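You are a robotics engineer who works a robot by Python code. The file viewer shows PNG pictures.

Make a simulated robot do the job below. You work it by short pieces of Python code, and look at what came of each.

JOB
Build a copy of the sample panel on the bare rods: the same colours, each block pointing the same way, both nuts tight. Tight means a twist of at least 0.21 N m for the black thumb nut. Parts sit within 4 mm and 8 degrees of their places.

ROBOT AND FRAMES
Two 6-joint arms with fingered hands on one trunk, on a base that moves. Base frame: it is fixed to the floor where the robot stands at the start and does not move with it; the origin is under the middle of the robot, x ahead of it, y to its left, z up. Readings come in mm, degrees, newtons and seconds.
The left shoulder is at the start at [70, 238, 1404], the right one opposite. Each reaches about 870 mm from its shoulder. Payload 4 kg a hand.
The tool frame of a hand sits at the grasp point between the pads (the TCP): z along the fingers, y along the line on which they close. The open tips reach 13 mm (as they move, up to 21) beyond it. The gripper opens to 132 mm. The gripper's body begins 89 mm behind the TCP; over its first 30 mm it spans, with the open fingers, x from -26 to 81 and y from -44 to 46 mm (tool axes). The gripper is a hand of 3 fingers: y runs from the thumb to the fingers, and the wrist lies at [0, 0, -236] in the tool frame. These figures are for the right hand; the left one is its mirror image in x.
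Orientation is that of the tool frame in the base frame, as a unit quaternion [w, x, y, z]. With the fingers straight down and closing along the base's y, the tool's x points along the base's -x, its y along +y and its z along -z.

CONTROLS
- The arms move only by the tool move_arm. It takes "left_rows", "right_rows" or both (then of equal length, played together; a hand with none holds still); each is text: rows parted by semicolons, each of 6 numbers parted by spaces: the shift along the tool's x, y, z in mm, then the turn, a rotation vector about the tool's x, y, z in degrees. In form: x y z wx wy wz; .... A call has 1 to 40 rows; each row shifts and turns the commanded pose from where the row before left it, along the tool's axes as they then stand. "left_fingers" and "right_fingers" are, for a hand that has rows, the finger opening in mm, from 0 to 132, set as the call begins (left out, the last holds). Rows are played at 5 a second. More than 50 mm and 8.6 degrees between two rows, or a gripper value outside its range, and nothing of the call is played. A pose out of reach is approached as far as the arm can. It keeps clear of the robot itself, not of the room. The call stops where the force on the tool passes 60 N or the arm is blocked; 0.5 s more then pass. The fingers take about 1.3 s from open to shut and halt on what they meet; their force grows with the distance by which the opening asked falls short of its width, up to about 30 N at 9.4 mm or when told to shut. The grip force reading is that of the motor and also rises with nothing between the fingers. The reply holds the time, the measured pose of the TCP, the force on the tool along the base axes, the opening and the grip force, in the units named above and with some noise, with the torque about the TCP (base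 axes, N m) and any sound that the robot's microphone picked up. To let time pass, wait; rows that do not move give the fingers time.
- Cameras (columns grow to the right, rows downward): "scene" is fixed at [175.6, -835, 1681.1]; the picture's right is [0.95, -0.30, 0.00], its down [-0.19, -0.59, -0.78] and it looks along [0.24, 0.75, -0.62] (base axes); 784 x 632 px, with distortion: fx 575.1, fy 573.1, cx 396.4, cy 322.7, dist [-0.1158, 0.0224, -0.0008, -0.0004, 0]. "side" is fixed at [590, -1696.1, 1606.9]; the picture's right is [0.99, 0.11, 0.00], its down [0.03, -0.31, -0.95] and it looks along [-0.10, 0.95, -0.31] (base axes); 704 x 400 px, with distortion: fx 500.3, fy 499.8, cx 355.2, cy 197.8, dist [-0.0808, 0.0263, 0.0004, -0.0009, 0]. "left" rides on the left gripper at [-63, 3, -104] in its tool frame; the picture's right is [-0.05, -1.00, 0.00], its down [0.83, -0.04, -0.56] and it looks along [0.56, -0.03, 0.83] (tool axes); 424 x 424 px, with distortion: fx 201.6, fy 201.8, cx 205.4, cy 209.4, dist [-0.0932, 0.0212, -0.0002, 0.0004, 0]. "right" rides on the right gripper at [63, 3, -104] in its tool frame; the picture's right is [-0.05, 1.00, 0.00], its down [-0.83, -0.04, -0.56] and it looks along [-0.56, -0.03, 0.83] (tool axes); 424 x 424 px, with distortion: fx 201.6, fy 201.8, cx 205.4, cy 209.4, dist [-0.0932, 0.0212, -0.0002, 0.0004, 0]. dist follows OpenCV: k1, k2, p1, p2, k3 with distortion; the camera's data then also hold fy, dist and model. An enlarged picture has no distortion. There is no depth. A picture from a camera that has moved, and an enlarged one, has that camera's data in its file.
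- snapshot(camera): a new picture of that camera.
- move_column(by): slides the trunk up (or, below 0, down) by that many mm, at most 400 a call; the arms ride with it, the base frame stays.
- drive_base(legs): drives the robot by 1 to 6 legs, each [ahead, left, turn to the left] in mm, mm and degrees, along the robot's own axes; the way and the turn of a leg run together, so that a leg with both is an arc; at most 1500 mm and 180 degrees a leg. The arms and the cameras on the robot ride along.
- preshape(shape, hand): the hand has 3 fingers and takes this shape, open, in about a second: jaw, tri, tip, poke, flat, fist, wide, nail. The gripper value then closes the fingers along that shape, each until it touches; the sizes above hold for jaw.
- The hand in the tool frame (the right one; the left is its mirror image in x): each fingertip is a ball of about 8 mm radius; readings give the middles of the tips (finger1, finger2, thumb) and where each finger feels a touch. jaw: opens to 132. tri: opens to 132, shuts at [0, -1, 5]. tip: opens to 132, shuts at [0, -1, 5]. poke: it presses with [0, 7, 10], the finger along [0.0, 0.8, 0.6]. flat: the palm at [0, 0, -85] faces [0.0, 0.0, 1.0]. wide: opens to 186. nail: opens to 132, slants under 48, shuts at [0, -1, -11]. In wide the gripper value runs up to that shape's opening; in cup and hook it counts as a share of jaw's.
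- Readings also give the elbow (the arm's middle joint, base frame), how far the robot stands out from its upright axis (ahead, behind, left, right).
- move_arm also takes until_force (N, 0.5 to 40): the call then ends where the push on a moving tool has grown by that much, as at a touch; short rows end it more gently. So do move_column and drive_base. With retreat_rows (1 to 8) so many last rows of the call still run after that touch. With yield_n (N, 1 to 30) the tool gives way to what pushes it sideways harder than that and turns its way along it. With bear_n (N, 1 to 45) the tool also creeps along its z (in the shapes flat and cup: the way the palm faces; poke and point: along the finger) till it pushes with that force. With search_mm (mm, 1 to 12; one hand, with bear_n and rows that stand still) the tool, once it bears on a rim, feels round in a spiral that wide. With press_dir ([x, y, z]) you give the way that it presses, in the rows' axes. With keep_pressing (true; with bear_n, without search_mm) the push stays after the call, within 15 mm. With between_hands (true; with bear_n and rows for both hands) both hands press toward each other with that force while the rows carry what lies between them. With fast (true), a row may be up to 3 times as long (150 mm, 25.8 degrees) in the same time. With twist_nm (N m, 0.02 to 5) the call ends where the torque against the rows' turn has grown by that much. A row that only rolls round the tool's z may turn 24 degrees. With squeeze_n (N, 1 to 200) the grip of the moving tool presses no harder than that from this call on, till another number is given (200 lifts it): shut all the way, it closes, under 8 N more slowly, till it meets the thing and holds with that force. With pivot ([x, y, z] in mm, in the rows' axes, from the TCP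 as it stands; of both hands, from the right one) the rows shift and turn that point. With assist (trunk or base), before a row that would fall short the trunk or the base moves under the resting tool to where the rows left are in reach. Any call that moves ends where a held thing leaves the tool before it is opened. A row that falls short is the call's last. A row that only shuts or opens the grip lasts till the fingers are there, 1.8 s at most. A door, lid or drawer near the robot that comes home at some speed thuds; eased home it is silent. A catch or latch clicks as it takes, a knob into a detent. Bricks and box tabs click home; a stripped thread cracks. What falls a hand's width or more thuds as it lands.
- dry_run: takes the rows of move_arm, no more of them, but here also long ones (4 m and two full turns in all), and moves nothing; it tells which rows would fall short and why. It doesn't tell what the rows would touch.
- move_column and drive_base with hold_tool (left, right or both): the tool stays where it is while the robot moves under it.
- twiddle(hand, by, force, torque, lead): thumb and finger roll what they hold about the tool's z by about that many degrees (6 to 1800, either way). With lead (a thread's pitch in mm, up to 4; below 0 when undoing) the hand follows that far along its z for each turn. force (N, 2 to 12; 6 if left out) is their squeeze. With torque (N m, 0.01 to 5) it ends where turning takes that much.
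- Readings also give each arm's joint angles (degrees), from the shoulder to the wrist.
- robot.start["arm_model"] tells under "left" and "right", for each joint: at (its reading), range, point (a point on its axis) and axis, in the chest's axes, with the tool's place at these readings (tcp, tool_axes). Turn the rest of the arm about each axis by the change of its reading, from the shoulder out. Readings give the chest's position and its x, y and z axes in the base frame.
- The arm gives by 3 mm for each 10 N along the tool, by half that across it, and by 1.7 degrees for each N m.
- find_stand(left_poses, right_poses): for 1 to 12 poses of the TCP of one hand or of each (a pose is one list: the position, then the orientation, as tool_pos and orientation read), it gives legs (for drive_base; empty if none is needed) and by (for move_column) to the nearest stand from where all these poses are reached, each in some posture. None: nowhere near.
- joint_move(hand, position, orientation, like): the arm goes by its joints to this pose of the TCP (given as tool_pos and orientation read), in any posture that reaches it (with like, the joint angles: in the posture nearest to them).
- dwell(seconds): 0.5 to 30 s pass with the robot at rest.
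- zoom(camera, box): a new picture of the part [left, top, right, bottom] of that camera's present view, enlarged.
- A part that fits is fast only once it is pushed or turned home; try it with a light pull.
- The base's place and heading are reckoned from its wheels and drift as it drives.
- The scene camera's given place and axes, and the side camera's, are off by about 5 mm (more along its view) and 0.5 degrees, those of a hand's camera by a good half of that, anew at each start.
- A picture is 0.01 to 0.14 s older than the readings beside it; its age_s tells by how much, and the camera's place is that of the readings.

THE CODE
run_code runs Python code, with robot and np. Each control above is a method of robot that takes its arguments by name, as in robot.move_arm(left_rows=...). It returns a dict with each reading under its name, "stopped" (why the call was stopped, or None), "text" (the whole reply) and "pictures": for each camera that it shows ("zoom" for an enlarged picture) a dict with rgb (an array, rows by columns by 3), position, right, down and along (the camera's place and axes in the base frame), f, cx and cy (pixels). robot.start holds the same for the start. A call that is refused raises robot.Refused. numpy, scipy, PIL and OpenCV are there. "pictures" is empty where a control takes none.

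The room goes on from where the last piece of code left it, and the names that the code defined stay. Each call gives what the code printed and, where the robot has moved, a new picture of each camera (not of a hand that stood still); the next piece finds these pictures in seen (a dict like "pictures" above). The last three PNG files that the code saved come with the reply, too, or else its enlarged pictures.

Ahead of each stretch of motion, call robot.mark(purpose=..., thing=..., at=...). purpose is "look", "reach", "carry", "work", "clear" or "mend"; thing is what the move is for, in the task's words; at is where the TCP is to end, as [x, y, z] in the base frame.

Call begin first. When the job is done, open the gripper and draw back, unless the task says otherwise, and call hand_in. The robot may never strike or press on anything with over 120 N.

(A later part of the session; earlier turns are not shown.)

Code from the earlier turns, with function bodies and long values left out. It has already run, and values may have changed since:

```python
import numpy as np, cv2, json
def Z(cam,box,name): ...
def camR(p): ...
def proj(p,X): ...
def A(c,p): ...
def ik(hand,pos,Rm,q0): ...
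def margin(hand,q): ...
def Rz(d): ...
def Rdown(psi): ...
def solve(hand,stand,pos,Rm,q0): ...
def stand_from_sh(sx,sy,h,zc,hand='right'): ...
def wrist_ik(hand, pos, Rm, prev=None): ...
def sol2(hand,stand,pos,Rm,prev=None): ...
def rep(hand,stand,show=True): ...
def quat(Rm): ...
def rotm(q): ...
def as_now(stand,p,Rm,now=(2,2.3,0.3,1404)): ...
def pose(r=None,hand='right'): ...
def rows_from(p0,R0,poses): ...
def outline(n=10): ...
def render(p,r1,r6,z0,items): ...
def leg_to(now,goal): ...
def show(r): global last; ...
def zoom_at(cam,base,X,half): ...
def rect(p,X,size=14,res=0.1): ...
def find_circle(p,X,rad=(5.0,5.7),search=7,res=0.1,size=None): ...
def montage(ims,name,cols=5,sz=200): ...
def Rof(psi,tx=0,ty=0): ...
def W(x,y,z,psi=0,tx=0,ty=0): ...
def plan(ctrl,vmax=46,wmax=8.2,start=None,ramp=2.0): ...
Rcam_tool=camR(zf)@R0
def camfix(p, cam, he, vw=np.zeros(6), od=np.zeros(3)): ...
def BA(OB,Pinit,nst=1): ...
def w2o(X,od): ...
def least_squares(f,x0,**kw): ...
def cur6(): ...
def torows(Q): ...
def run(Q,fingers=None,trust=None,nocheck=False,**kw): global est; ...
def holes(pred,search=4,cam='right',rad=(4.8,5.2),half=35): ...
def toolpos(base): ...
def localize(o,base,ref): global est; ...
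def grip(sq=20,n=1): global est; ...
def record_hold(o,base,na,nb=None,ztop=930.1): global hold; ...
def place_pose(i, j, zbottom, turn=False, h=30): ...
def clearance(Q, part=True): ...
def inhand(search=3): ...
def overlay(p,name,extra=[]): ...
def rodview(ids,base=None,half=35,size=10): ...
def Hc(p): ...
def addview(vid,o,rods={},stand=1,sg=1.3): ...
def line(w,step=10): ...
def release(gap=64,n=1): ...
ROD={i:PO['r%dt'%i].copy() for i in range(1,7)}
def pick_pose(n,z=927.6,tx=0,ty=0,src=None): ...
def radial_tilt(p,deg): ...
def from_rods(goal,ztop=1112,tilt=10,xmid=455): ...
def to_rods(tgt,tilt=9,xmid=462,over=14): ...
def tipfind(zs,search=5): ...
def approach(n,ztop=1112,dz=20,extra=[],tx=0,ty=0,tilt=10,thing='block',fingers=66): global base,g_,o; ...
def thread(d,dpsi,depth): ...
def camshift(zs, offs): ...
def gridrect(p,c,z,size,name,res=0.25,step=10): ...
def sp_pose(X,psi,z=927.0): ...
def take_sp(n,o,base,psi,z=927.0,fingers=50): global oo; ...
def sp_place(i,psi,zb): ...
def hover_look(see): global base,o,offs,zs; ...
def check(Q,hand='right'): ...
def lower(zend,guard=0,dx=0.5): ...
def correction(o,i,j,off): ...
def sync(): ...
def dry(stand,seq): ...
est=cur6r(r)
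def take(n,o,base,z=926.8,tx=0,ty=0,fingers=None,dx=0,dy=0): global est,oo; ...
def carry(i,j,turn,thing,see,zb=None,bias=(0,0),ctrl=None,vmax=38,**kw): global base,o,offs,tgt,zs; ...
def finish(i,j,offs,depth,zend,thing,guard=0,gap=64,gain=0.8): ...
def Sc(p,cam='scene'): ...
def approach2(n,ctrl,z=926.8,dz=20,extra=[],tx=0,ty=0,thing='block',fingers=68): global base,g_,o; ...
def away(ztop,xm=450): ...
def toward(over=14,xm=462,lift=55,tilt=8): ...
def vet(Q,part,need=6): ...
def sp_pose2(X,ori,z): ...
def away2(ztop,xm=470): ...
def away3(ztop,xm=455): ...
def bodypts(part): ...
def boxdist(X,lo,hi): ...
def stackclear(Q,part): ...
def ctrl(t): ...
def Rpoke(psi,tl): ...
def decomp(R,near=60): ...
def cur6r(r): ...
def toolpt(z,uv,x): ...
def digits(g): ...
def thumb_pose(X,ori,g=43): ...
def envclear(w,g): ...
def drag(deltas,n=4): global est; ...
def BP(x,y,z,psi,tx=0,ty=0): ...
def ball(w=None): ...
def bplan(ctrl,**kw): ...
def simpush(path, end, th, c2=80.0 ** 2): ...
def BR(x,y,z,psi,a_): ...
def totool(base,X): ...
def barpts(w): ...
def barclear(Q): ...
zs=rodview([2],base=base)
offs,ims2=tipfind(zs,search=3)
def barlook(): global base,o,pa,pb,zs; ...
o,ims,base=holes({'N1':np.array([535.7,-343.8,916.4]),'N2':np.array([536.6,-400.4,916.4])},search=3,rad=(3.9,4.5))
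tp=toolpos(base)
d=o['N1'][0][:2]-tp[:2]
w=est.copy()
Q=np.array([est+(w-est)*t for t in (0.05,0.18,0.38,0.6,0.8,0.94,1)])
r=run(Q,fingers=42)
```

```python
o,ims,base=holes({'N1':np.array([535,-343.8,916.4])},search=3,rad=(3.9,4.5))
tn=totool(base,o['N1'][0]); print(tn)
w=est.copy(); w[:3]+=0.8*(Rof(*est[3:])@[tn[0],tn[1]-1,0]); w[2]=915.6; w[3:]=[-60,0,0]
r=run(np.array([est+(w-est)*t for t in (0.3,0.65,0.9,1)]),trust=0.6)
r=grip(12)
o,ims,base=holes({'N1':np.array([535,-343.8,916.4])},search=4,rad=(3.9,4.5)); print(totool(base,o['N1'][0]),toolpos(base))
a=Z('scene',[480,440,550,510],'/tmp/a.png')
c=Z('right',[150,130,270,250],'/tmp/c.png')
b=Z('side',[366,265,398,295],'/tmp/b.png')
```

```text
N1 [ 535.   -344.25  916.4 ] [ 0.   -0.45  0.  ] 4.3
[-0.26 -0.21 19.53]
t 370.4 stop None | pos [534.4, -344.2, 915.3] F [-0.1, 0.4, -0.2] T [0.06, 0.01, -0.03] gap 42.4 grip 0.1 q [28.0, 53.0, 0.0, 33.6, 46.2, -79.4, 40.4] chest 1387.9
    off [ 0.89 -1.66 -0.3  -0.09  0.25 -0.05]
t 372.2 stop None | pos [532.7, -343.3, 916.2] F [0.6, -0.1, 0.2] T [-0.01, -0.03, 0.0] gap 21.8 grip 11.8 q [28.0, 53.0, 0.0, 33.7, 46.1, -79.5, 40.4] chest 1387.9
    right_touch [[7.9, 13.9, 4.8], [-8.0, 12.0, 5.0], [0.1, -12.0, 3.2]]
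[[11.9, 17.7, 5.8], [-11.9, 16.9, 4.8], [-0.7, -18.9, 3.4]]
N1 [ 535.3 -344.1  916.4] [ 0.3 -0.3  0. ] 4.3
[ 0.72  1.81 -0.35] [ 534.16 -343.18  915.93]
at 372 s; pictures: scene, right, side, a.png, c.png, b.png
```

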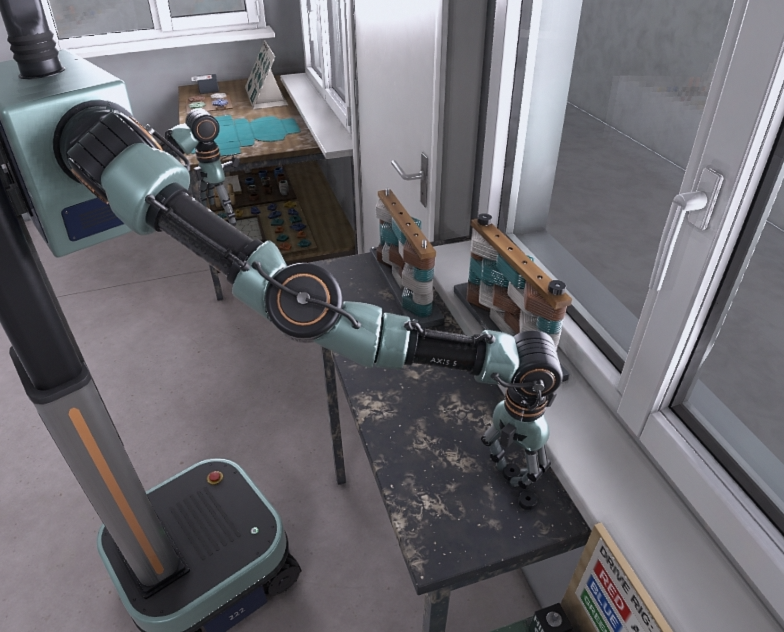

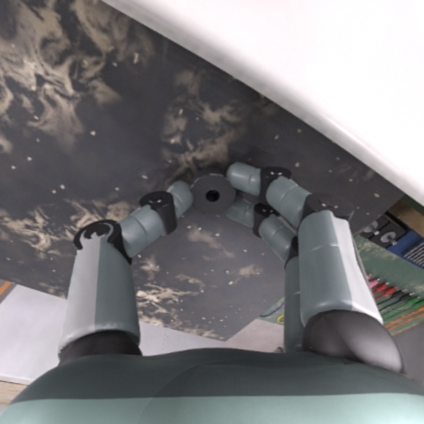

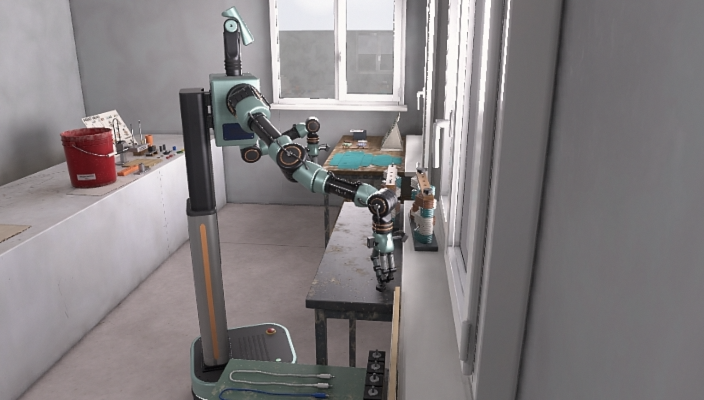

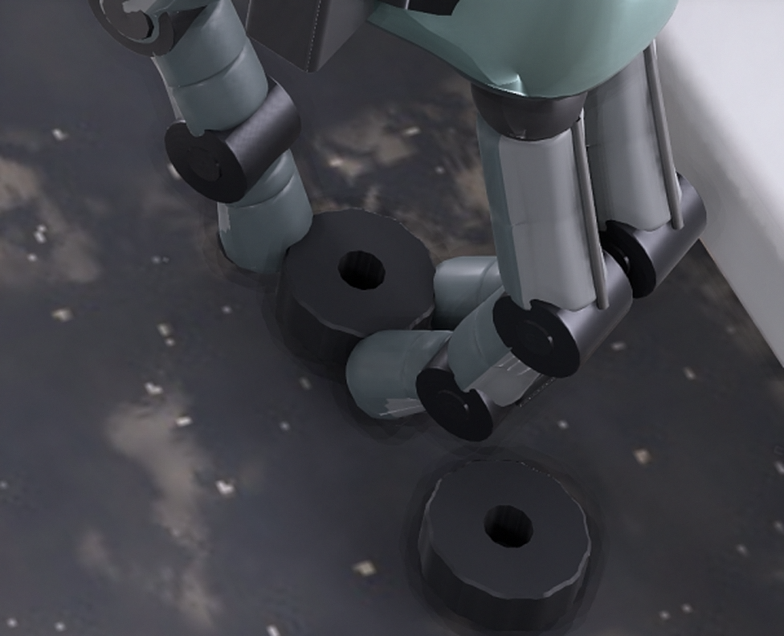

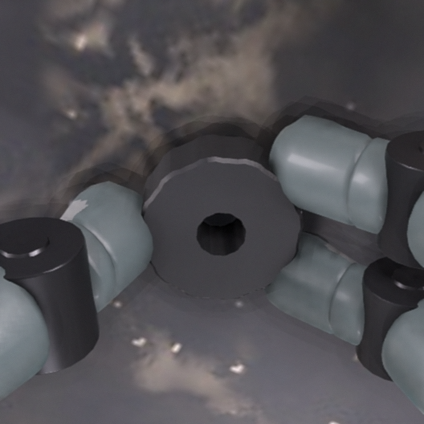

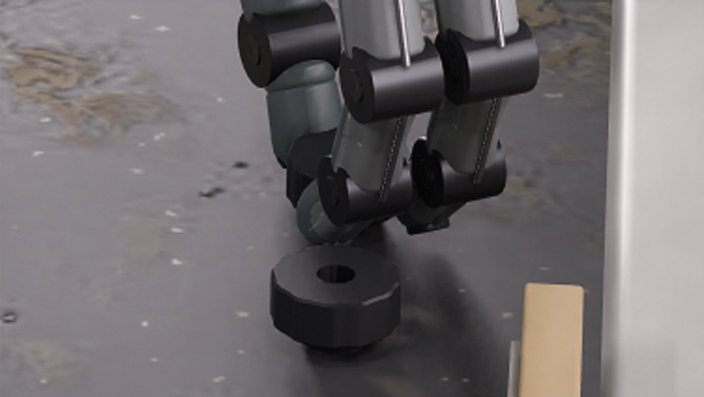

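```python
nut=totool(base,o['N1'][0])
robot.mark(purpose='carry',thing='black thumb nut',at=[540,102,1112])
r=robot.move_column(by=104); show(r); est[2]+=104; print(r['trunk travel left (down, up)'])
Q=plan([W(528,-280,1070,-48,0,0),W(536,-130,1112,-18,0,-2),W(543,30,1120,0,0,-4),W(539.8,101.6,1116,0,0,0)],vmax=46,ramp=3)
for q,k in zip(Q,check(Q)): print(q.round(1),k)
assert min(check(Q))[0]>=1
r=run(Q)
def nutlook(rod,marks):
    global o,base,zs,offs
    base=robot.snapshot(camera='right')['pictures']['right']; Rp=camR(base).T@Rcam_tool; t_=np.array(base['position'])-Rp@[63,3,-104]
    o,ims,base=holes({'nut':t_+Rp@nut},search=3,rad=(3.9,4.5))
    zs=rodview(marks,base=base); offs,ims2=tipfind(zs,search=3); montage(ims+ims2,'/tmp/m.png',4,260)
    print('in hand',totool(base,o['nut'][0]),'nut - rod',o['nut'][0]-ROD[rod],'tool',toolpos(base),est)
    p0=Sc(robot.snapshot(camera='scene')['pictures']['scene']); u_,v_=proj(p0,ROD[rod]+[0,0,5])[0]
    a=Z('scene',[u_-20,v_-20,u_+20,v_+20],'/tmp/a.png'); pa=Sc(a)
    p0=Sc(robot.snapshot(camera='side')['pictures']['side'],'side'); u_,v_=proj(p0,ROD[rod]+[0,0,5])[0]
    b=Z('side',[u_-12,v_-12,u_+12,v_+12],'/tmp/b.png'); pb=Sc(b,'side')
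    for nm,p_ in (('scene',pa),('side',pb)): print(nm,'rod z-8',proj(p_,ROD[rod]-[0,0,8]),'tip',proj(p_,ROD[rod]),'nut top',proj(p_,[*ROD[rod][:2],est[2]+0.35]))
nutlook(6,[5])
```

```text
t 374.1 stop None | pos [535.0, -343.0, 1019.0] F [0.8, -0.2, 0.4] T [-0.01, 0.02, 0.0] gap 21.8 grip 11.7 q [27.8, 53.0, 0.0, 33.8, 46.2, -79.5, 40.4] chest 1492.4
    right_touch [[8.0, 13.7, 4.4], [-7.9, 11.5, 4.8], [0.3, -11.8, 3.2]]
[-939.0, 1.0]
[ 533.2 -334.9 1025.9  -58.4    0.1   -0. ] (34, 6, 0)
[ 532.  -317.6 1038.   -55.1    0.1   -0.1] (32, 6, 0)
[ 531.1 -290.3 1054.   -49.9    0.    -0.2] (29, 6, 0)
[ 531.  -251.9 1071.5  -42.6    0.    -0.5] (26, 6, 0)
[ 532.  -212.  1085.1  -35.2    0.    -0.9] (22, 6, 0)
[ 533.7 -171.1 1095.4  -28.1    0.    -1.4] (18, 6, 0)
[ 535.6 -129.7 1103.2  -21.3    0.    -2. ] (14, 6, 0)
[ 537.6  -87.9 1109.1  -15.2    0.    -2.5] (10, 6, 0)
[ 539.3  -46.  1113.5   -9.8    0.    -2.8] (7, 6, 0)
[ 540.5   -3.9 1116.3   -5.3    0.    -2.8] (4, 6, 0)
[ 541.1   38.3 1117.5   -2.1    0.    -2.3] (2, 6, 0)
[ 540.8   70.  1117.2   -0.5    0.    -1.4] (2, 6, 0)
[ 540.2   91.1 1116.5   -0.1    0.    -0.5] (1, 6, 0)
[ 539.8  101.6 1116.     0.     0.     0. ] (1, 6, 0)
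t 377.9 stop None | pos [540.4, 99.9, 1115.7] F [0.3, -0.2, 0.4] T [0.0, 0.0, -0.02] gap 21.5 grip 11.7 q [35.0, 10.1, 0.0, 78.9, 9.1, -113.8, 21.0] chest 1491.3
    right_touch [[8.2, 13.7, 5.1], [-8.1, 11.5, 5.1], [0.2, -11.3, 2.5]]
    off [ 0.6  -1.7  -0.3  -0.32  0.08 -0.08]
nut [ 543.59  101.51 1116.58] [0.1 0.2 0. ] 4.25
rod 5 [ 0.58 -0.82] 1.6
in hand [ 0.92  1.9  -0.35] nut - rod [ 1.51 -1.53 20.36] tool [ 541.8   100.88 1116.05] [ 540.1   100.75 1115.85   -0.16    0.04   -0.04]
scene rod z-8 [[388.54 399.79]] tip [[390.22 349.92]] nut top [[394.51 223.44]]
side rod z-8 [[350.44 247.81]] tip [[351.18 217.22]] nut top [[353.02 140.46]]
at 378 s; pictures: scene, right, left, side, m.png, a.png, b.png
```

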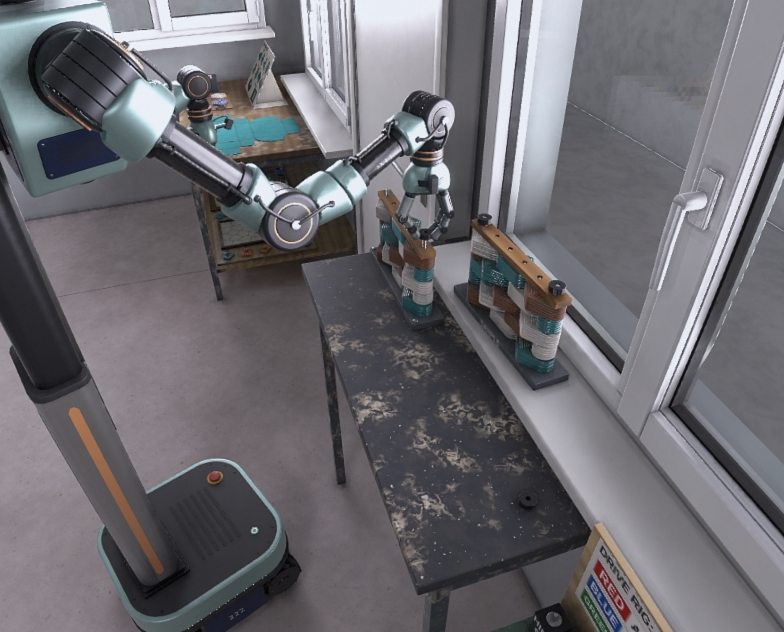

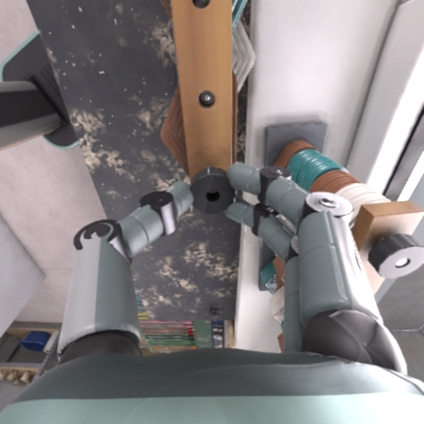

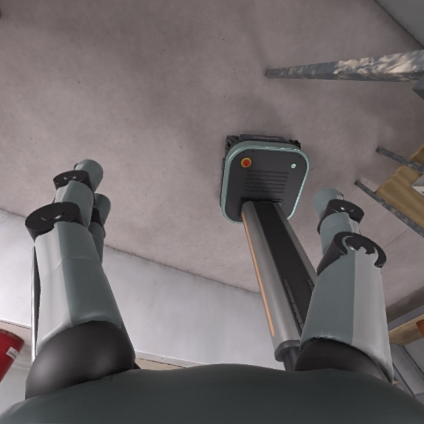

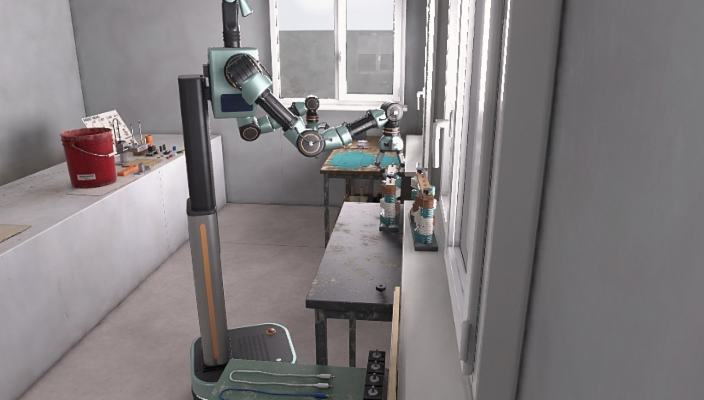

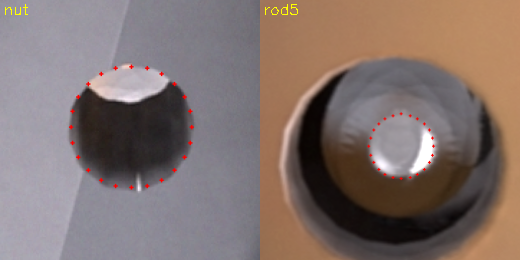

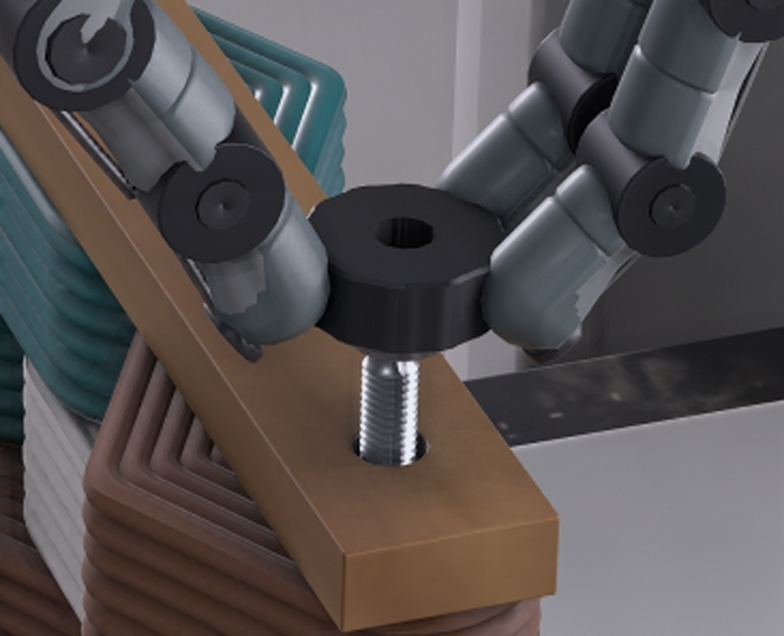

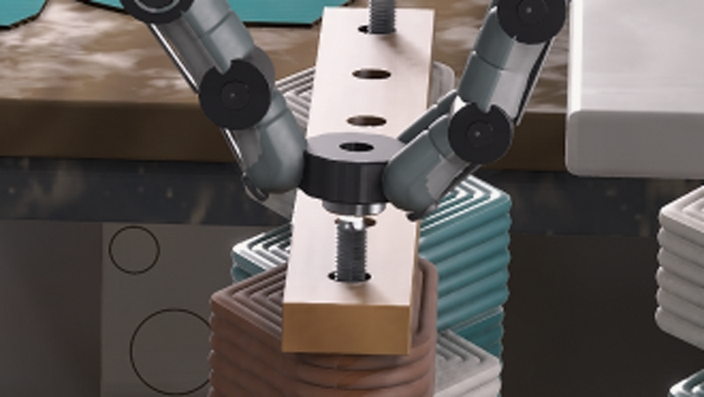

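```python
w=est.copy(); w[:2]+=[-0.6,0.7]; w[2]-=1; w[3:]=0
e=w.copy(); e[2]-=8
r=run(np.array([w]+[w+(e-w)*(k+1)/5 for k in range(5)]),until_force=3,trust=0.5)
print(r['text'])
nutlook(6,[5])
```

```text
t 379.4 stop None | pos [539.5, 101.5, 1108.2] F [-0.5, -0.3, 0.0] T [0.0, -0.03, 0.02] gap 21.1 grip 11.7 q [34.5, 10.0, 0.0, 78.4, 9.0, -112.8, 20.9] chest 1491.3
    right_touch [[8.0, 13.0, 3.1], [-7.5, 11.2, 4.4], [0.7, -13.3, 4.6]]
    off [ 0.    0.05  1.35 -0.32  0.08 -0.08]
time: 379.4
left_tool_pos: [150.7, 626.5, 1072.4]
left_orientation: [0.0, -0.198, 0.98, -0.001]
left_ft_force: [-0.9, 1.2, -0.1]
left_torque: [0.01, -0.03, 0.04]
left_finger_gap: 131.9
left_grip_force: 0.1
left_shape: jaw
left_fingertips: [[-11.3, 73.3, 5.5], [12.3, 74.6, 4.8], [0.0, -74.3, 4.1]]
left_joint angles: [4.9, 22.8, 0.0, 112.0, 25.2, -114.9, 99.2]
left_elbow: [-137.0, 542.3, 1199.3]
right_tool_pos: [539.5, 101.5, 1108.2]
right_orientation: [0.0, 0.709, 0.705, 0.001]
right_ft_force: [-0.5, -0.3, 0.0]
right_torque: [0.0, -0.03, 0.02]
right_finger_gap: 21.1
right_grip_force: 11.7
right_shape: tip
right_fingertips: [[12.3, 17.8, 3.6], [-12.5, 15.9, 5.2], [-0.3, -18.8, 4.1]]
right_touch: [[8.0, 13.0, 3.1], [-7.5, 11.2, 4.4], [0.7, -13.3, 4.6]]
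right_joint angles: [34.5, 10.0, 0.0, 78.4, 9.0, -112.8, 20.9]
right_elbow: [252.8, 0.0, 1249.9]
right joints allow a turn about the tool's z of: [150.0, -190.0]
trunk travel left (down, up): [-939.0, 1.0]
robot x, y, heading: [-112.6, 162.7, 22.7]
stands out: [641.0, 266.0, 427.0, 351.0]
chest position: [-110.0, 163.2, 1491.3]
chest axes: [[0.9217, 0.3879, -0.0026], [-0.3879, 0.9217, -0.0002], [0.0023, 0.0012, 1.0]]
nut [ 541.56  102.88 1108.71] [-0.75  0.3   0.  ] 4.25
rod 5 [-0.25  0.1 ] 1.6
in hand [ 1.02  1.05 -0.35] nut - rod [-0.52 -0.16 12.49] tool [ 540.4   101.88 1108.35] [ 539.5   101.47 1107.53   -0.16    0.04   -0.04]
scene rod z-8 [[388.54 399.79]] tip [[390.22 349.92]] nut top [[392.71 276.47]]
side rod z-8 [[350.44 247.81]] tip [[351.18 217.22]] nut top [[352.25 172.5 ]]
at 379 s; pictures: scene, right, side, m.png, a.png, b.png
```

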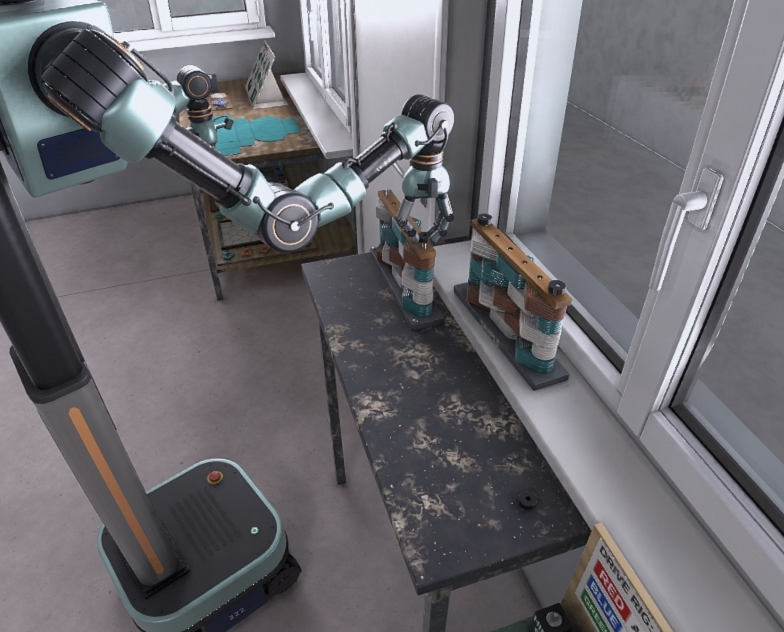

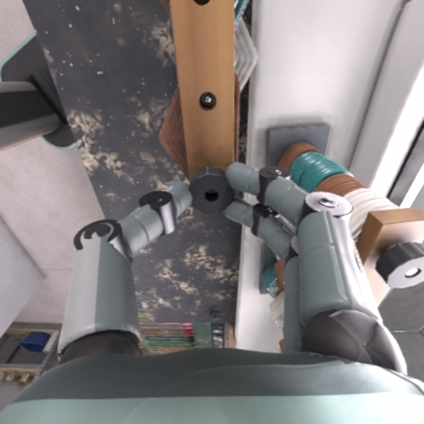

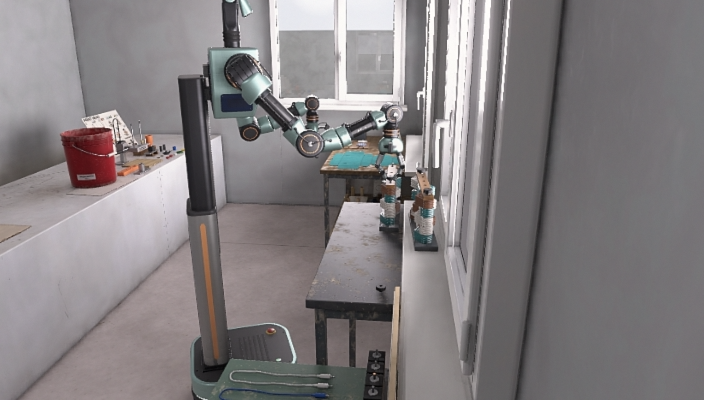

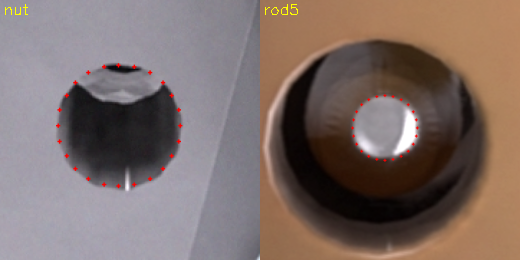

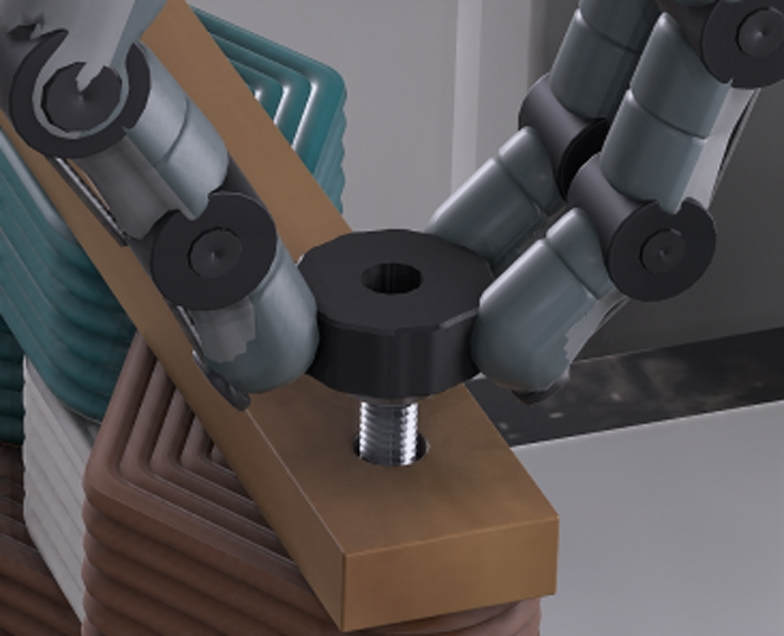

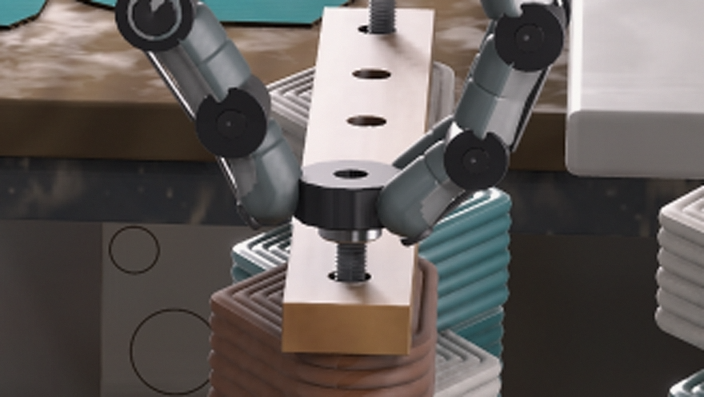

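```python
e=est.copy(); e[2]-=7.5; e[:2]+=[0.3,0.2]
r=run(line(e,1.3),until_force=2.5,trust=0.5)
nutlook(6,[5])
```

```text
t 381.4 stop stopped in row 6 (right hand): the force on the tool changed by as much as was asked; the commanded pose now lies on the row's line, as far along as the tool got | pos [540.0, 102.0, 1101.8] F [-0.2, -0.2, 0.4] T [-0.01, -0.03, -0.02] gap 21.0 grip 11.7 q [34.2, 9.9, 0.0, 77.8, 8.9, -112.0, 20.9] chest 1491.3
    right_touch [[7.9, 12.7, 4.6], [-7.7, 12.3, 4.7], [0.1, -12.1, 4.4]]
    off [ 0.2   0.33  1.77 -0.16  0.04 -0.04]
nut [ 541.66  103.07 1103.57] [-0.4  0.2  0. ] 4.25
rod 5 [-0.4  -0.15] 1.55
in hand [ 0.92  1.4  -0.35] nut - rod [-0.42  0.03  7.35] tool [ 540.09  102.16 1103.21] [ 540.    102.   1101.8    -0.32    0.08   -0.08]
scene rod z-8 [[388.54 399.79]] tip [[390.22 349.92]] nut top [[391.49 312.65]]
side rod z-8 [[350.44 247.81]] tip [[351.18 217.22]] nut top [[351.72 194.48]]
at 381 s; pictures: scene, right, side, m.png, a.png, b.png
```

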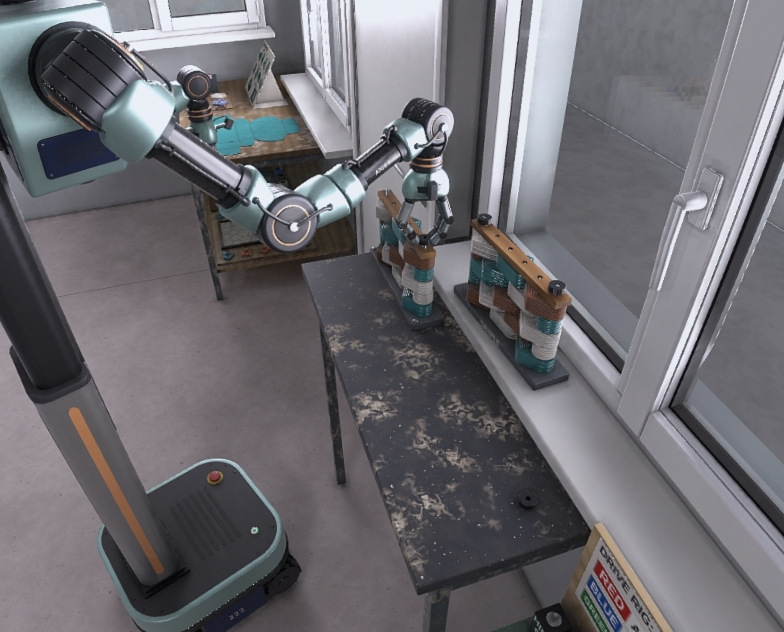

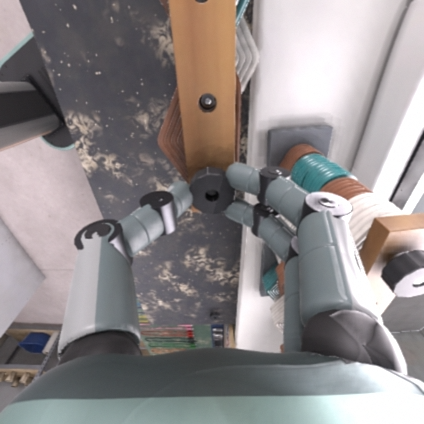

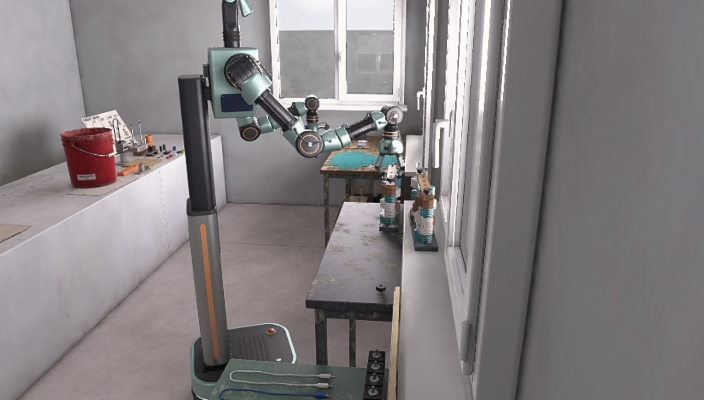

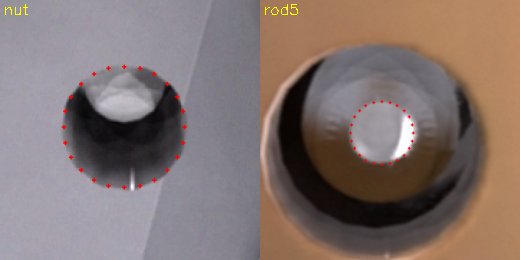

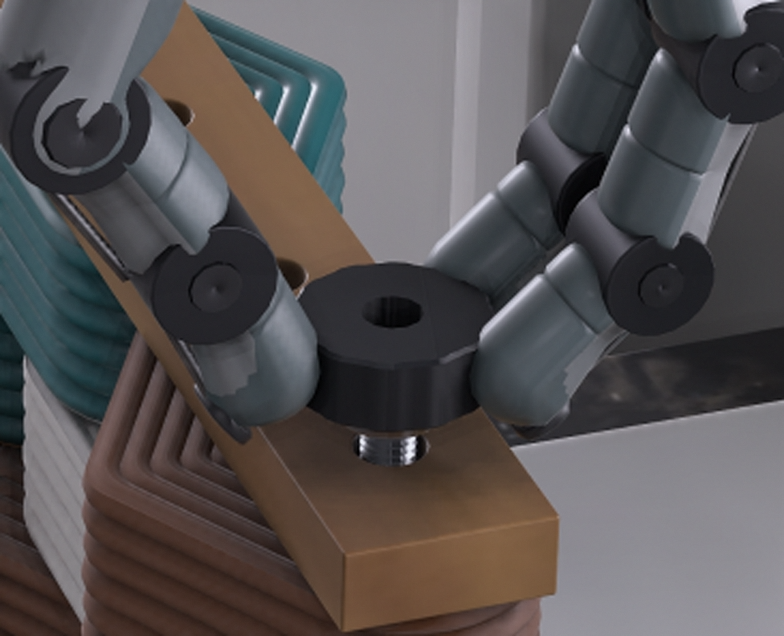

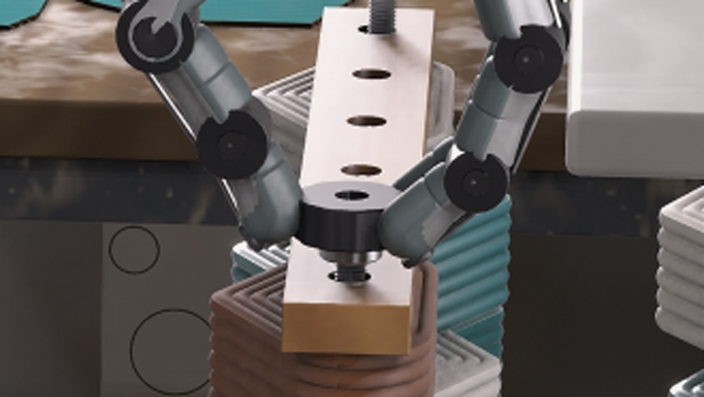

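```python
robot.mark(purpose='work',thing='black thumb nut',at=[540,102,1097])
r=robot.twiddle(hand='right',by=450,lead=1.25,torque=0.3); show(r)
print([l for l in r['text'].split('\n') if not l.startswith(('left','chest','robot','stands','trunk'))])
est[:]=cur6r(r)
nutlook(6,[5])
```

```text
t 409.6 stop None | pos [542.1, 105.0, 1100.5] F [0.1, -0.4, -0.7] T [-0.03, -0.02, 0.01] gap 28.4 grip 0.0 q [34.7, 9.5, 0.0, 76.7, 8.5, -111.7, 110.8] chest 1491.4
['time: 409.6', 'right_tool_pos: [542.1, 105.0, 1100.5]', 'right_orientation: [0.0, 1.0, -0.002, -0.002]', 'right_ft_force: [0.1, -0.4, -0.7]', 'right_mean force: [0.21, 0.26, 0.02]', 'right_torque: [-0.03, -0.02, 0.01]', 'right_finger_gap: 28.4', 'right_grip_force: 0.0', 'right_shape: tip', 'right_fingertips: [[12.0, 22.8, 5.1], [-11.9, 22.4, 4.9], [0.1, -24.2, 4.1]]', 'right_joint angles: [34.7, 9.5, 0.0, 76.7, 8.5, -111.7, 110.8]', 'right_elbow: [252.4, 2.4, 1250.3]', 'fingers rolled: 450.0', 'strokes: 4']
nut [ 541.68  101.86 1101.54] [-0.7   0.15  0.  ] 3.95
rod 5 [-0.2  -0.45] 1.85
in hand [ 0.02  1.66 -0.34] nut - rod [-0.4  -1.18  5.33] tool [ 541.9   103.35 1101.05] [ 542.1   105.   1100.5   -90.23    0.      0.23]
scene rod z-8 [[388.54 399.79]] tip [[390.22 349.92]] nut top [[391.21 320.84]]
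side rod z-8 [[350.44 247.81]] tip [[351.18 217.22]] nut top [[351.6  199.47]]
at 410 s; pictures: scene, right, side, m.png, a.png, b.png
```

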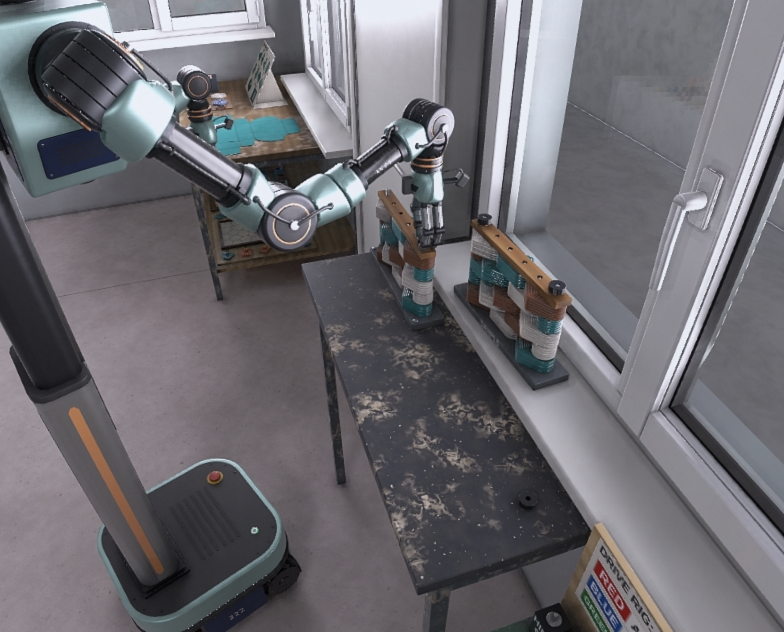

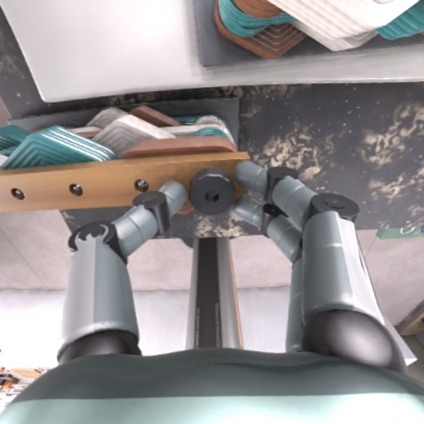

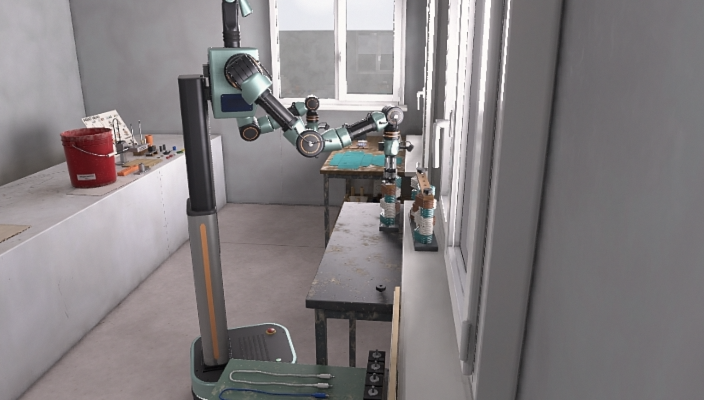

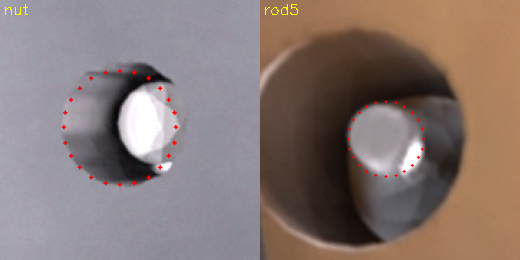

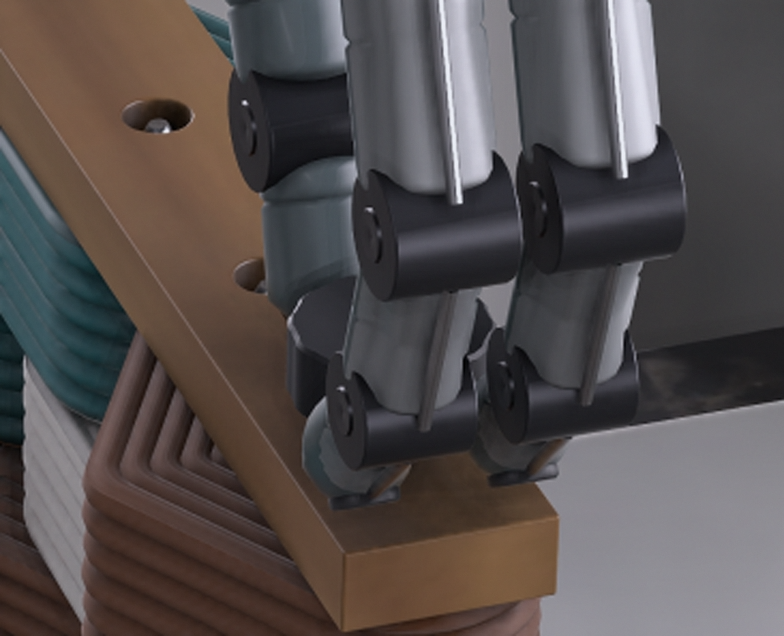

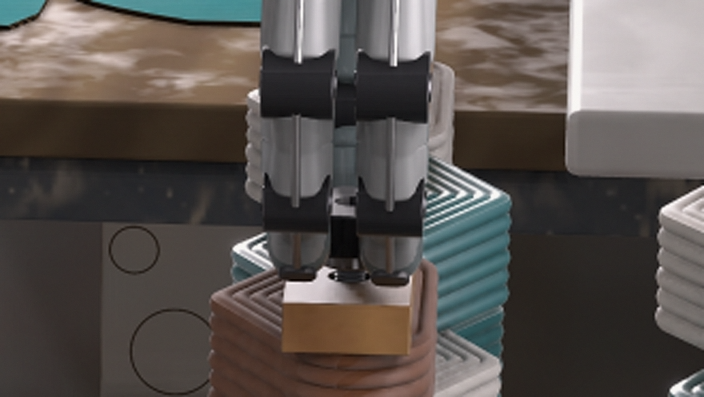

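```python
r=robot.twiddle(hand='right',by=1500,lead=1.0,torque=0.3); show(r)
print([l for l in r['text'].split('\n') if not l.startswith(('left','chest','robot','stands','trunk'))])
est[:]=cur6r(r)
a=Z('scene',[405,222,445,262],'/tmp/a.png')
b=Z('side',[379,163,403,187],'/tmp/b.png')
c=Z('right',[160,140,265,245],'/tmp/c.png')
```

```text
t 501.7 stop it turns too hard, or the strokes slip, at about 0.29 N m | pos [542.9, 102.7, 1094.4] F [-0.6, -0.4, 0.9] T [-0.02, 0.02, 0.0] gap 26.9 grip 0.1 q [35.3, 9.9, 0.0, 74.6, 9.3, -111.0, 54.0] chest 1491.4
    right_touch [None, [-8.7, 18.9, 13.2], [-0.1, -15.2, 4.1]]
['time: 501.7', 'right_tool_pos: [542.9, 102.7, 1094.4]', 'right_orientation: [-0.006, 0.881, 0.473, -0.008]', 'right_ft_force: [-0.6, -0.4, 0.9]', 'right_mean force: [0.02, 0.1, 0.61]', 'right_torque: [-0.02, 0.02, 0.0]', 'right_finger_gap: 26.9', 'right_grip_force: 0.1', 'right_shape: tip', 'right_fingertips: [[11.8, 20.8, 4.8], [-12.1, 20.0, 4.9], [0.1, -22.8, 3.6]]', 'right_touch: [-, [-8.7, 18.9, 13.2], [-0.1, -15.2, 4.1]]', 'right_joint angles: [35.3, 9.9, 0.0, 74.6, 9.3, -111.0, 54.0]', 'right_elbow: [257.7, -2.7, 1254.4]', 'fingers rolled: 1006.0', 'strokes: 10', 'stopped: it turns too hard, or the strokes slip, at about 0.29 N m']
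at 502 s; pictures: scene, right, side, a.png, b.png, c.png
```

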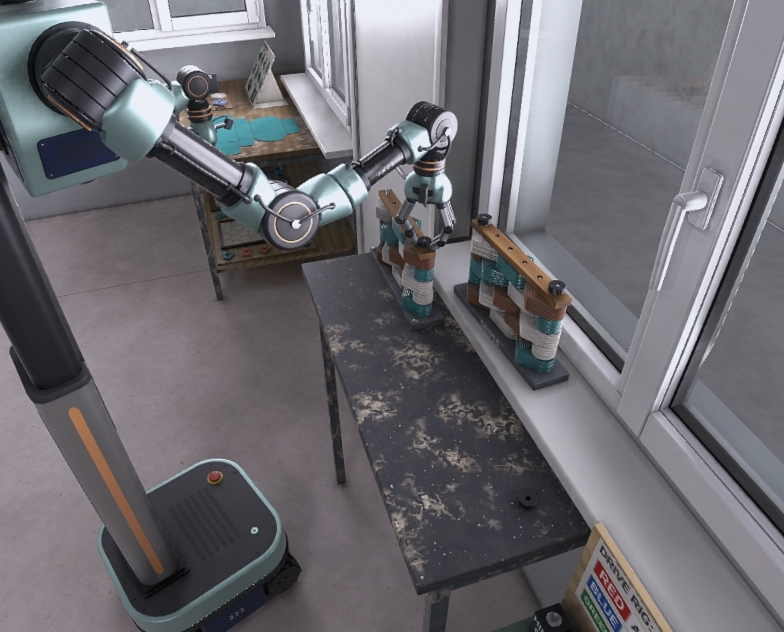

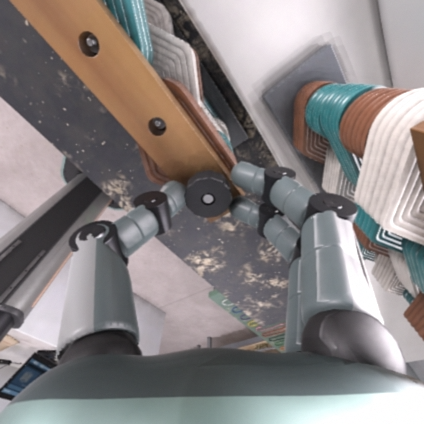

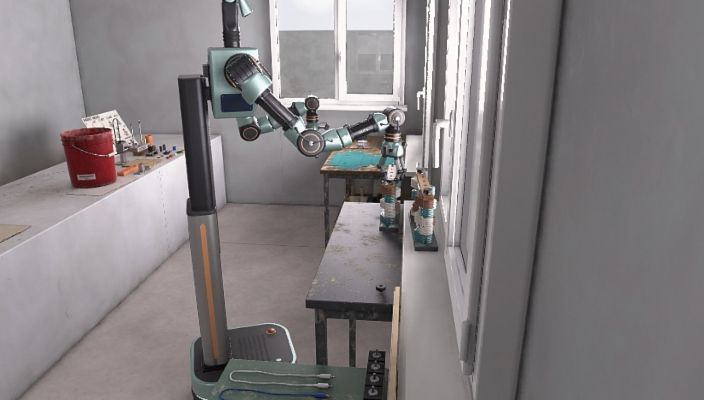

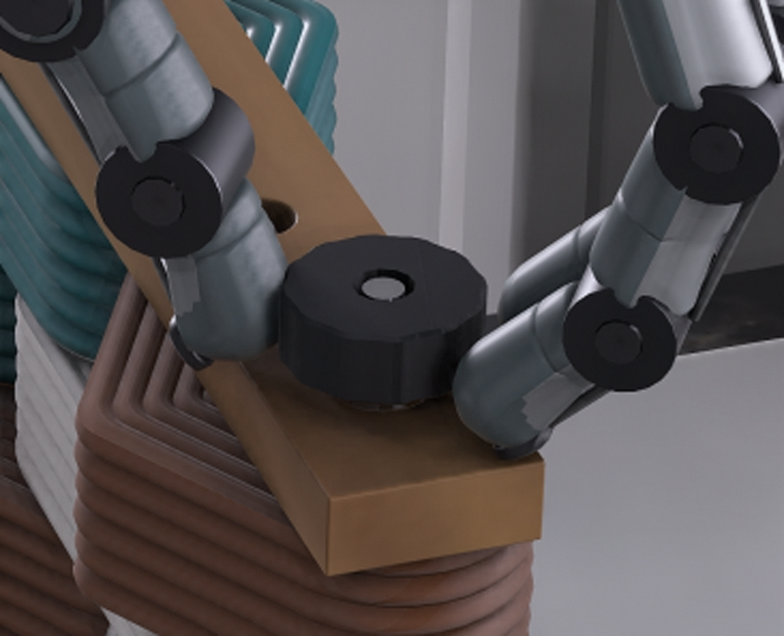

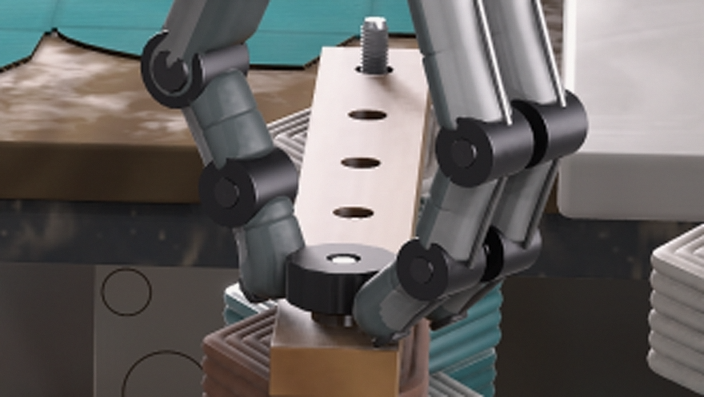

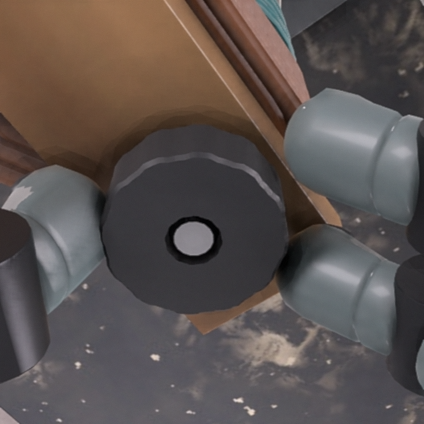

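```python
o,ims,base=holes({'nut':np.array([*ROD[6][:2],1097.3])},search=3,rad=(3.9,4.5)); tn=totool(base,o['nut'][0]); print(tn,toolpos(base))
pc=sync()
w=est.copy(); w[:3]+=Rof(*est[3:])@[tn[0]*0.7,(tn[1]-1.4)*0.8,0]; w[2]=1099; w[4:]=0; w[3]+=14
print(est,w)
robot.mark(purpose='work',thing='black thumb nut',at=[float(v) for v in w[:3].round()])
m1=est+(w-est)*0.2; m1[2]=1098.5
r=run(np.array([m1,(m1+w)/2,w]),fingers=34,trust=0.5)
o,ims,base=holes({'nut':np.array([*ROD[6][:2],1097.3])},search=3,rad=(3.9,4.5)); tn=totool(base,o['nut'][0]); print(tn,toolpos(base))
a=Z('scene',[405,222,445,262],'/tmp/a.png')
b=Z('side',[379,163,403,187],'/tmp/b.png')
c=Z('right',[160,140,265,245],'/tmp/c.png')
```

```text
nut [ 541.73  102.34 1097.3 ] [-0.35 -0.7   0.  ] 4.2
[-0.13 -1.1  -2.65] [ 542.84  101.96 1094.51]
commanded [ 543.14  102.37 1094.21] [-33.83   0.29   1.05] est [ 542.9   102.7  1094.4   -33.54    0.17    1.13]
[ 542.9   102.7  1094.4   -33.83    0.29    1.05] [ 541.18  103.74 1099.    -19.83    0.      0.  ]
t 502.8 stop None | pos [542.1, 103.9, 1099.7] F [-0.1, 0.1, 0.2] T [0.02, 0.01, 0.01] gap 33.9 grip 0.1 q [34.5, 9.6, 0.0, 76.9, 8.5, -111.5, 40.3] chest 1491.4
    off [ 0.92  0.16  0.7   0.04 -0.04  0.25]
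nut [ 542.13  102.24 1097.3 ] [ 0.05 -0.8   0.  ] 4.1
[-0.07  0.76  1.64] [ 541.5   103.01 1098.67]
at 503 s; pictures: scene, right, side, a.png, b.png, c.png
```

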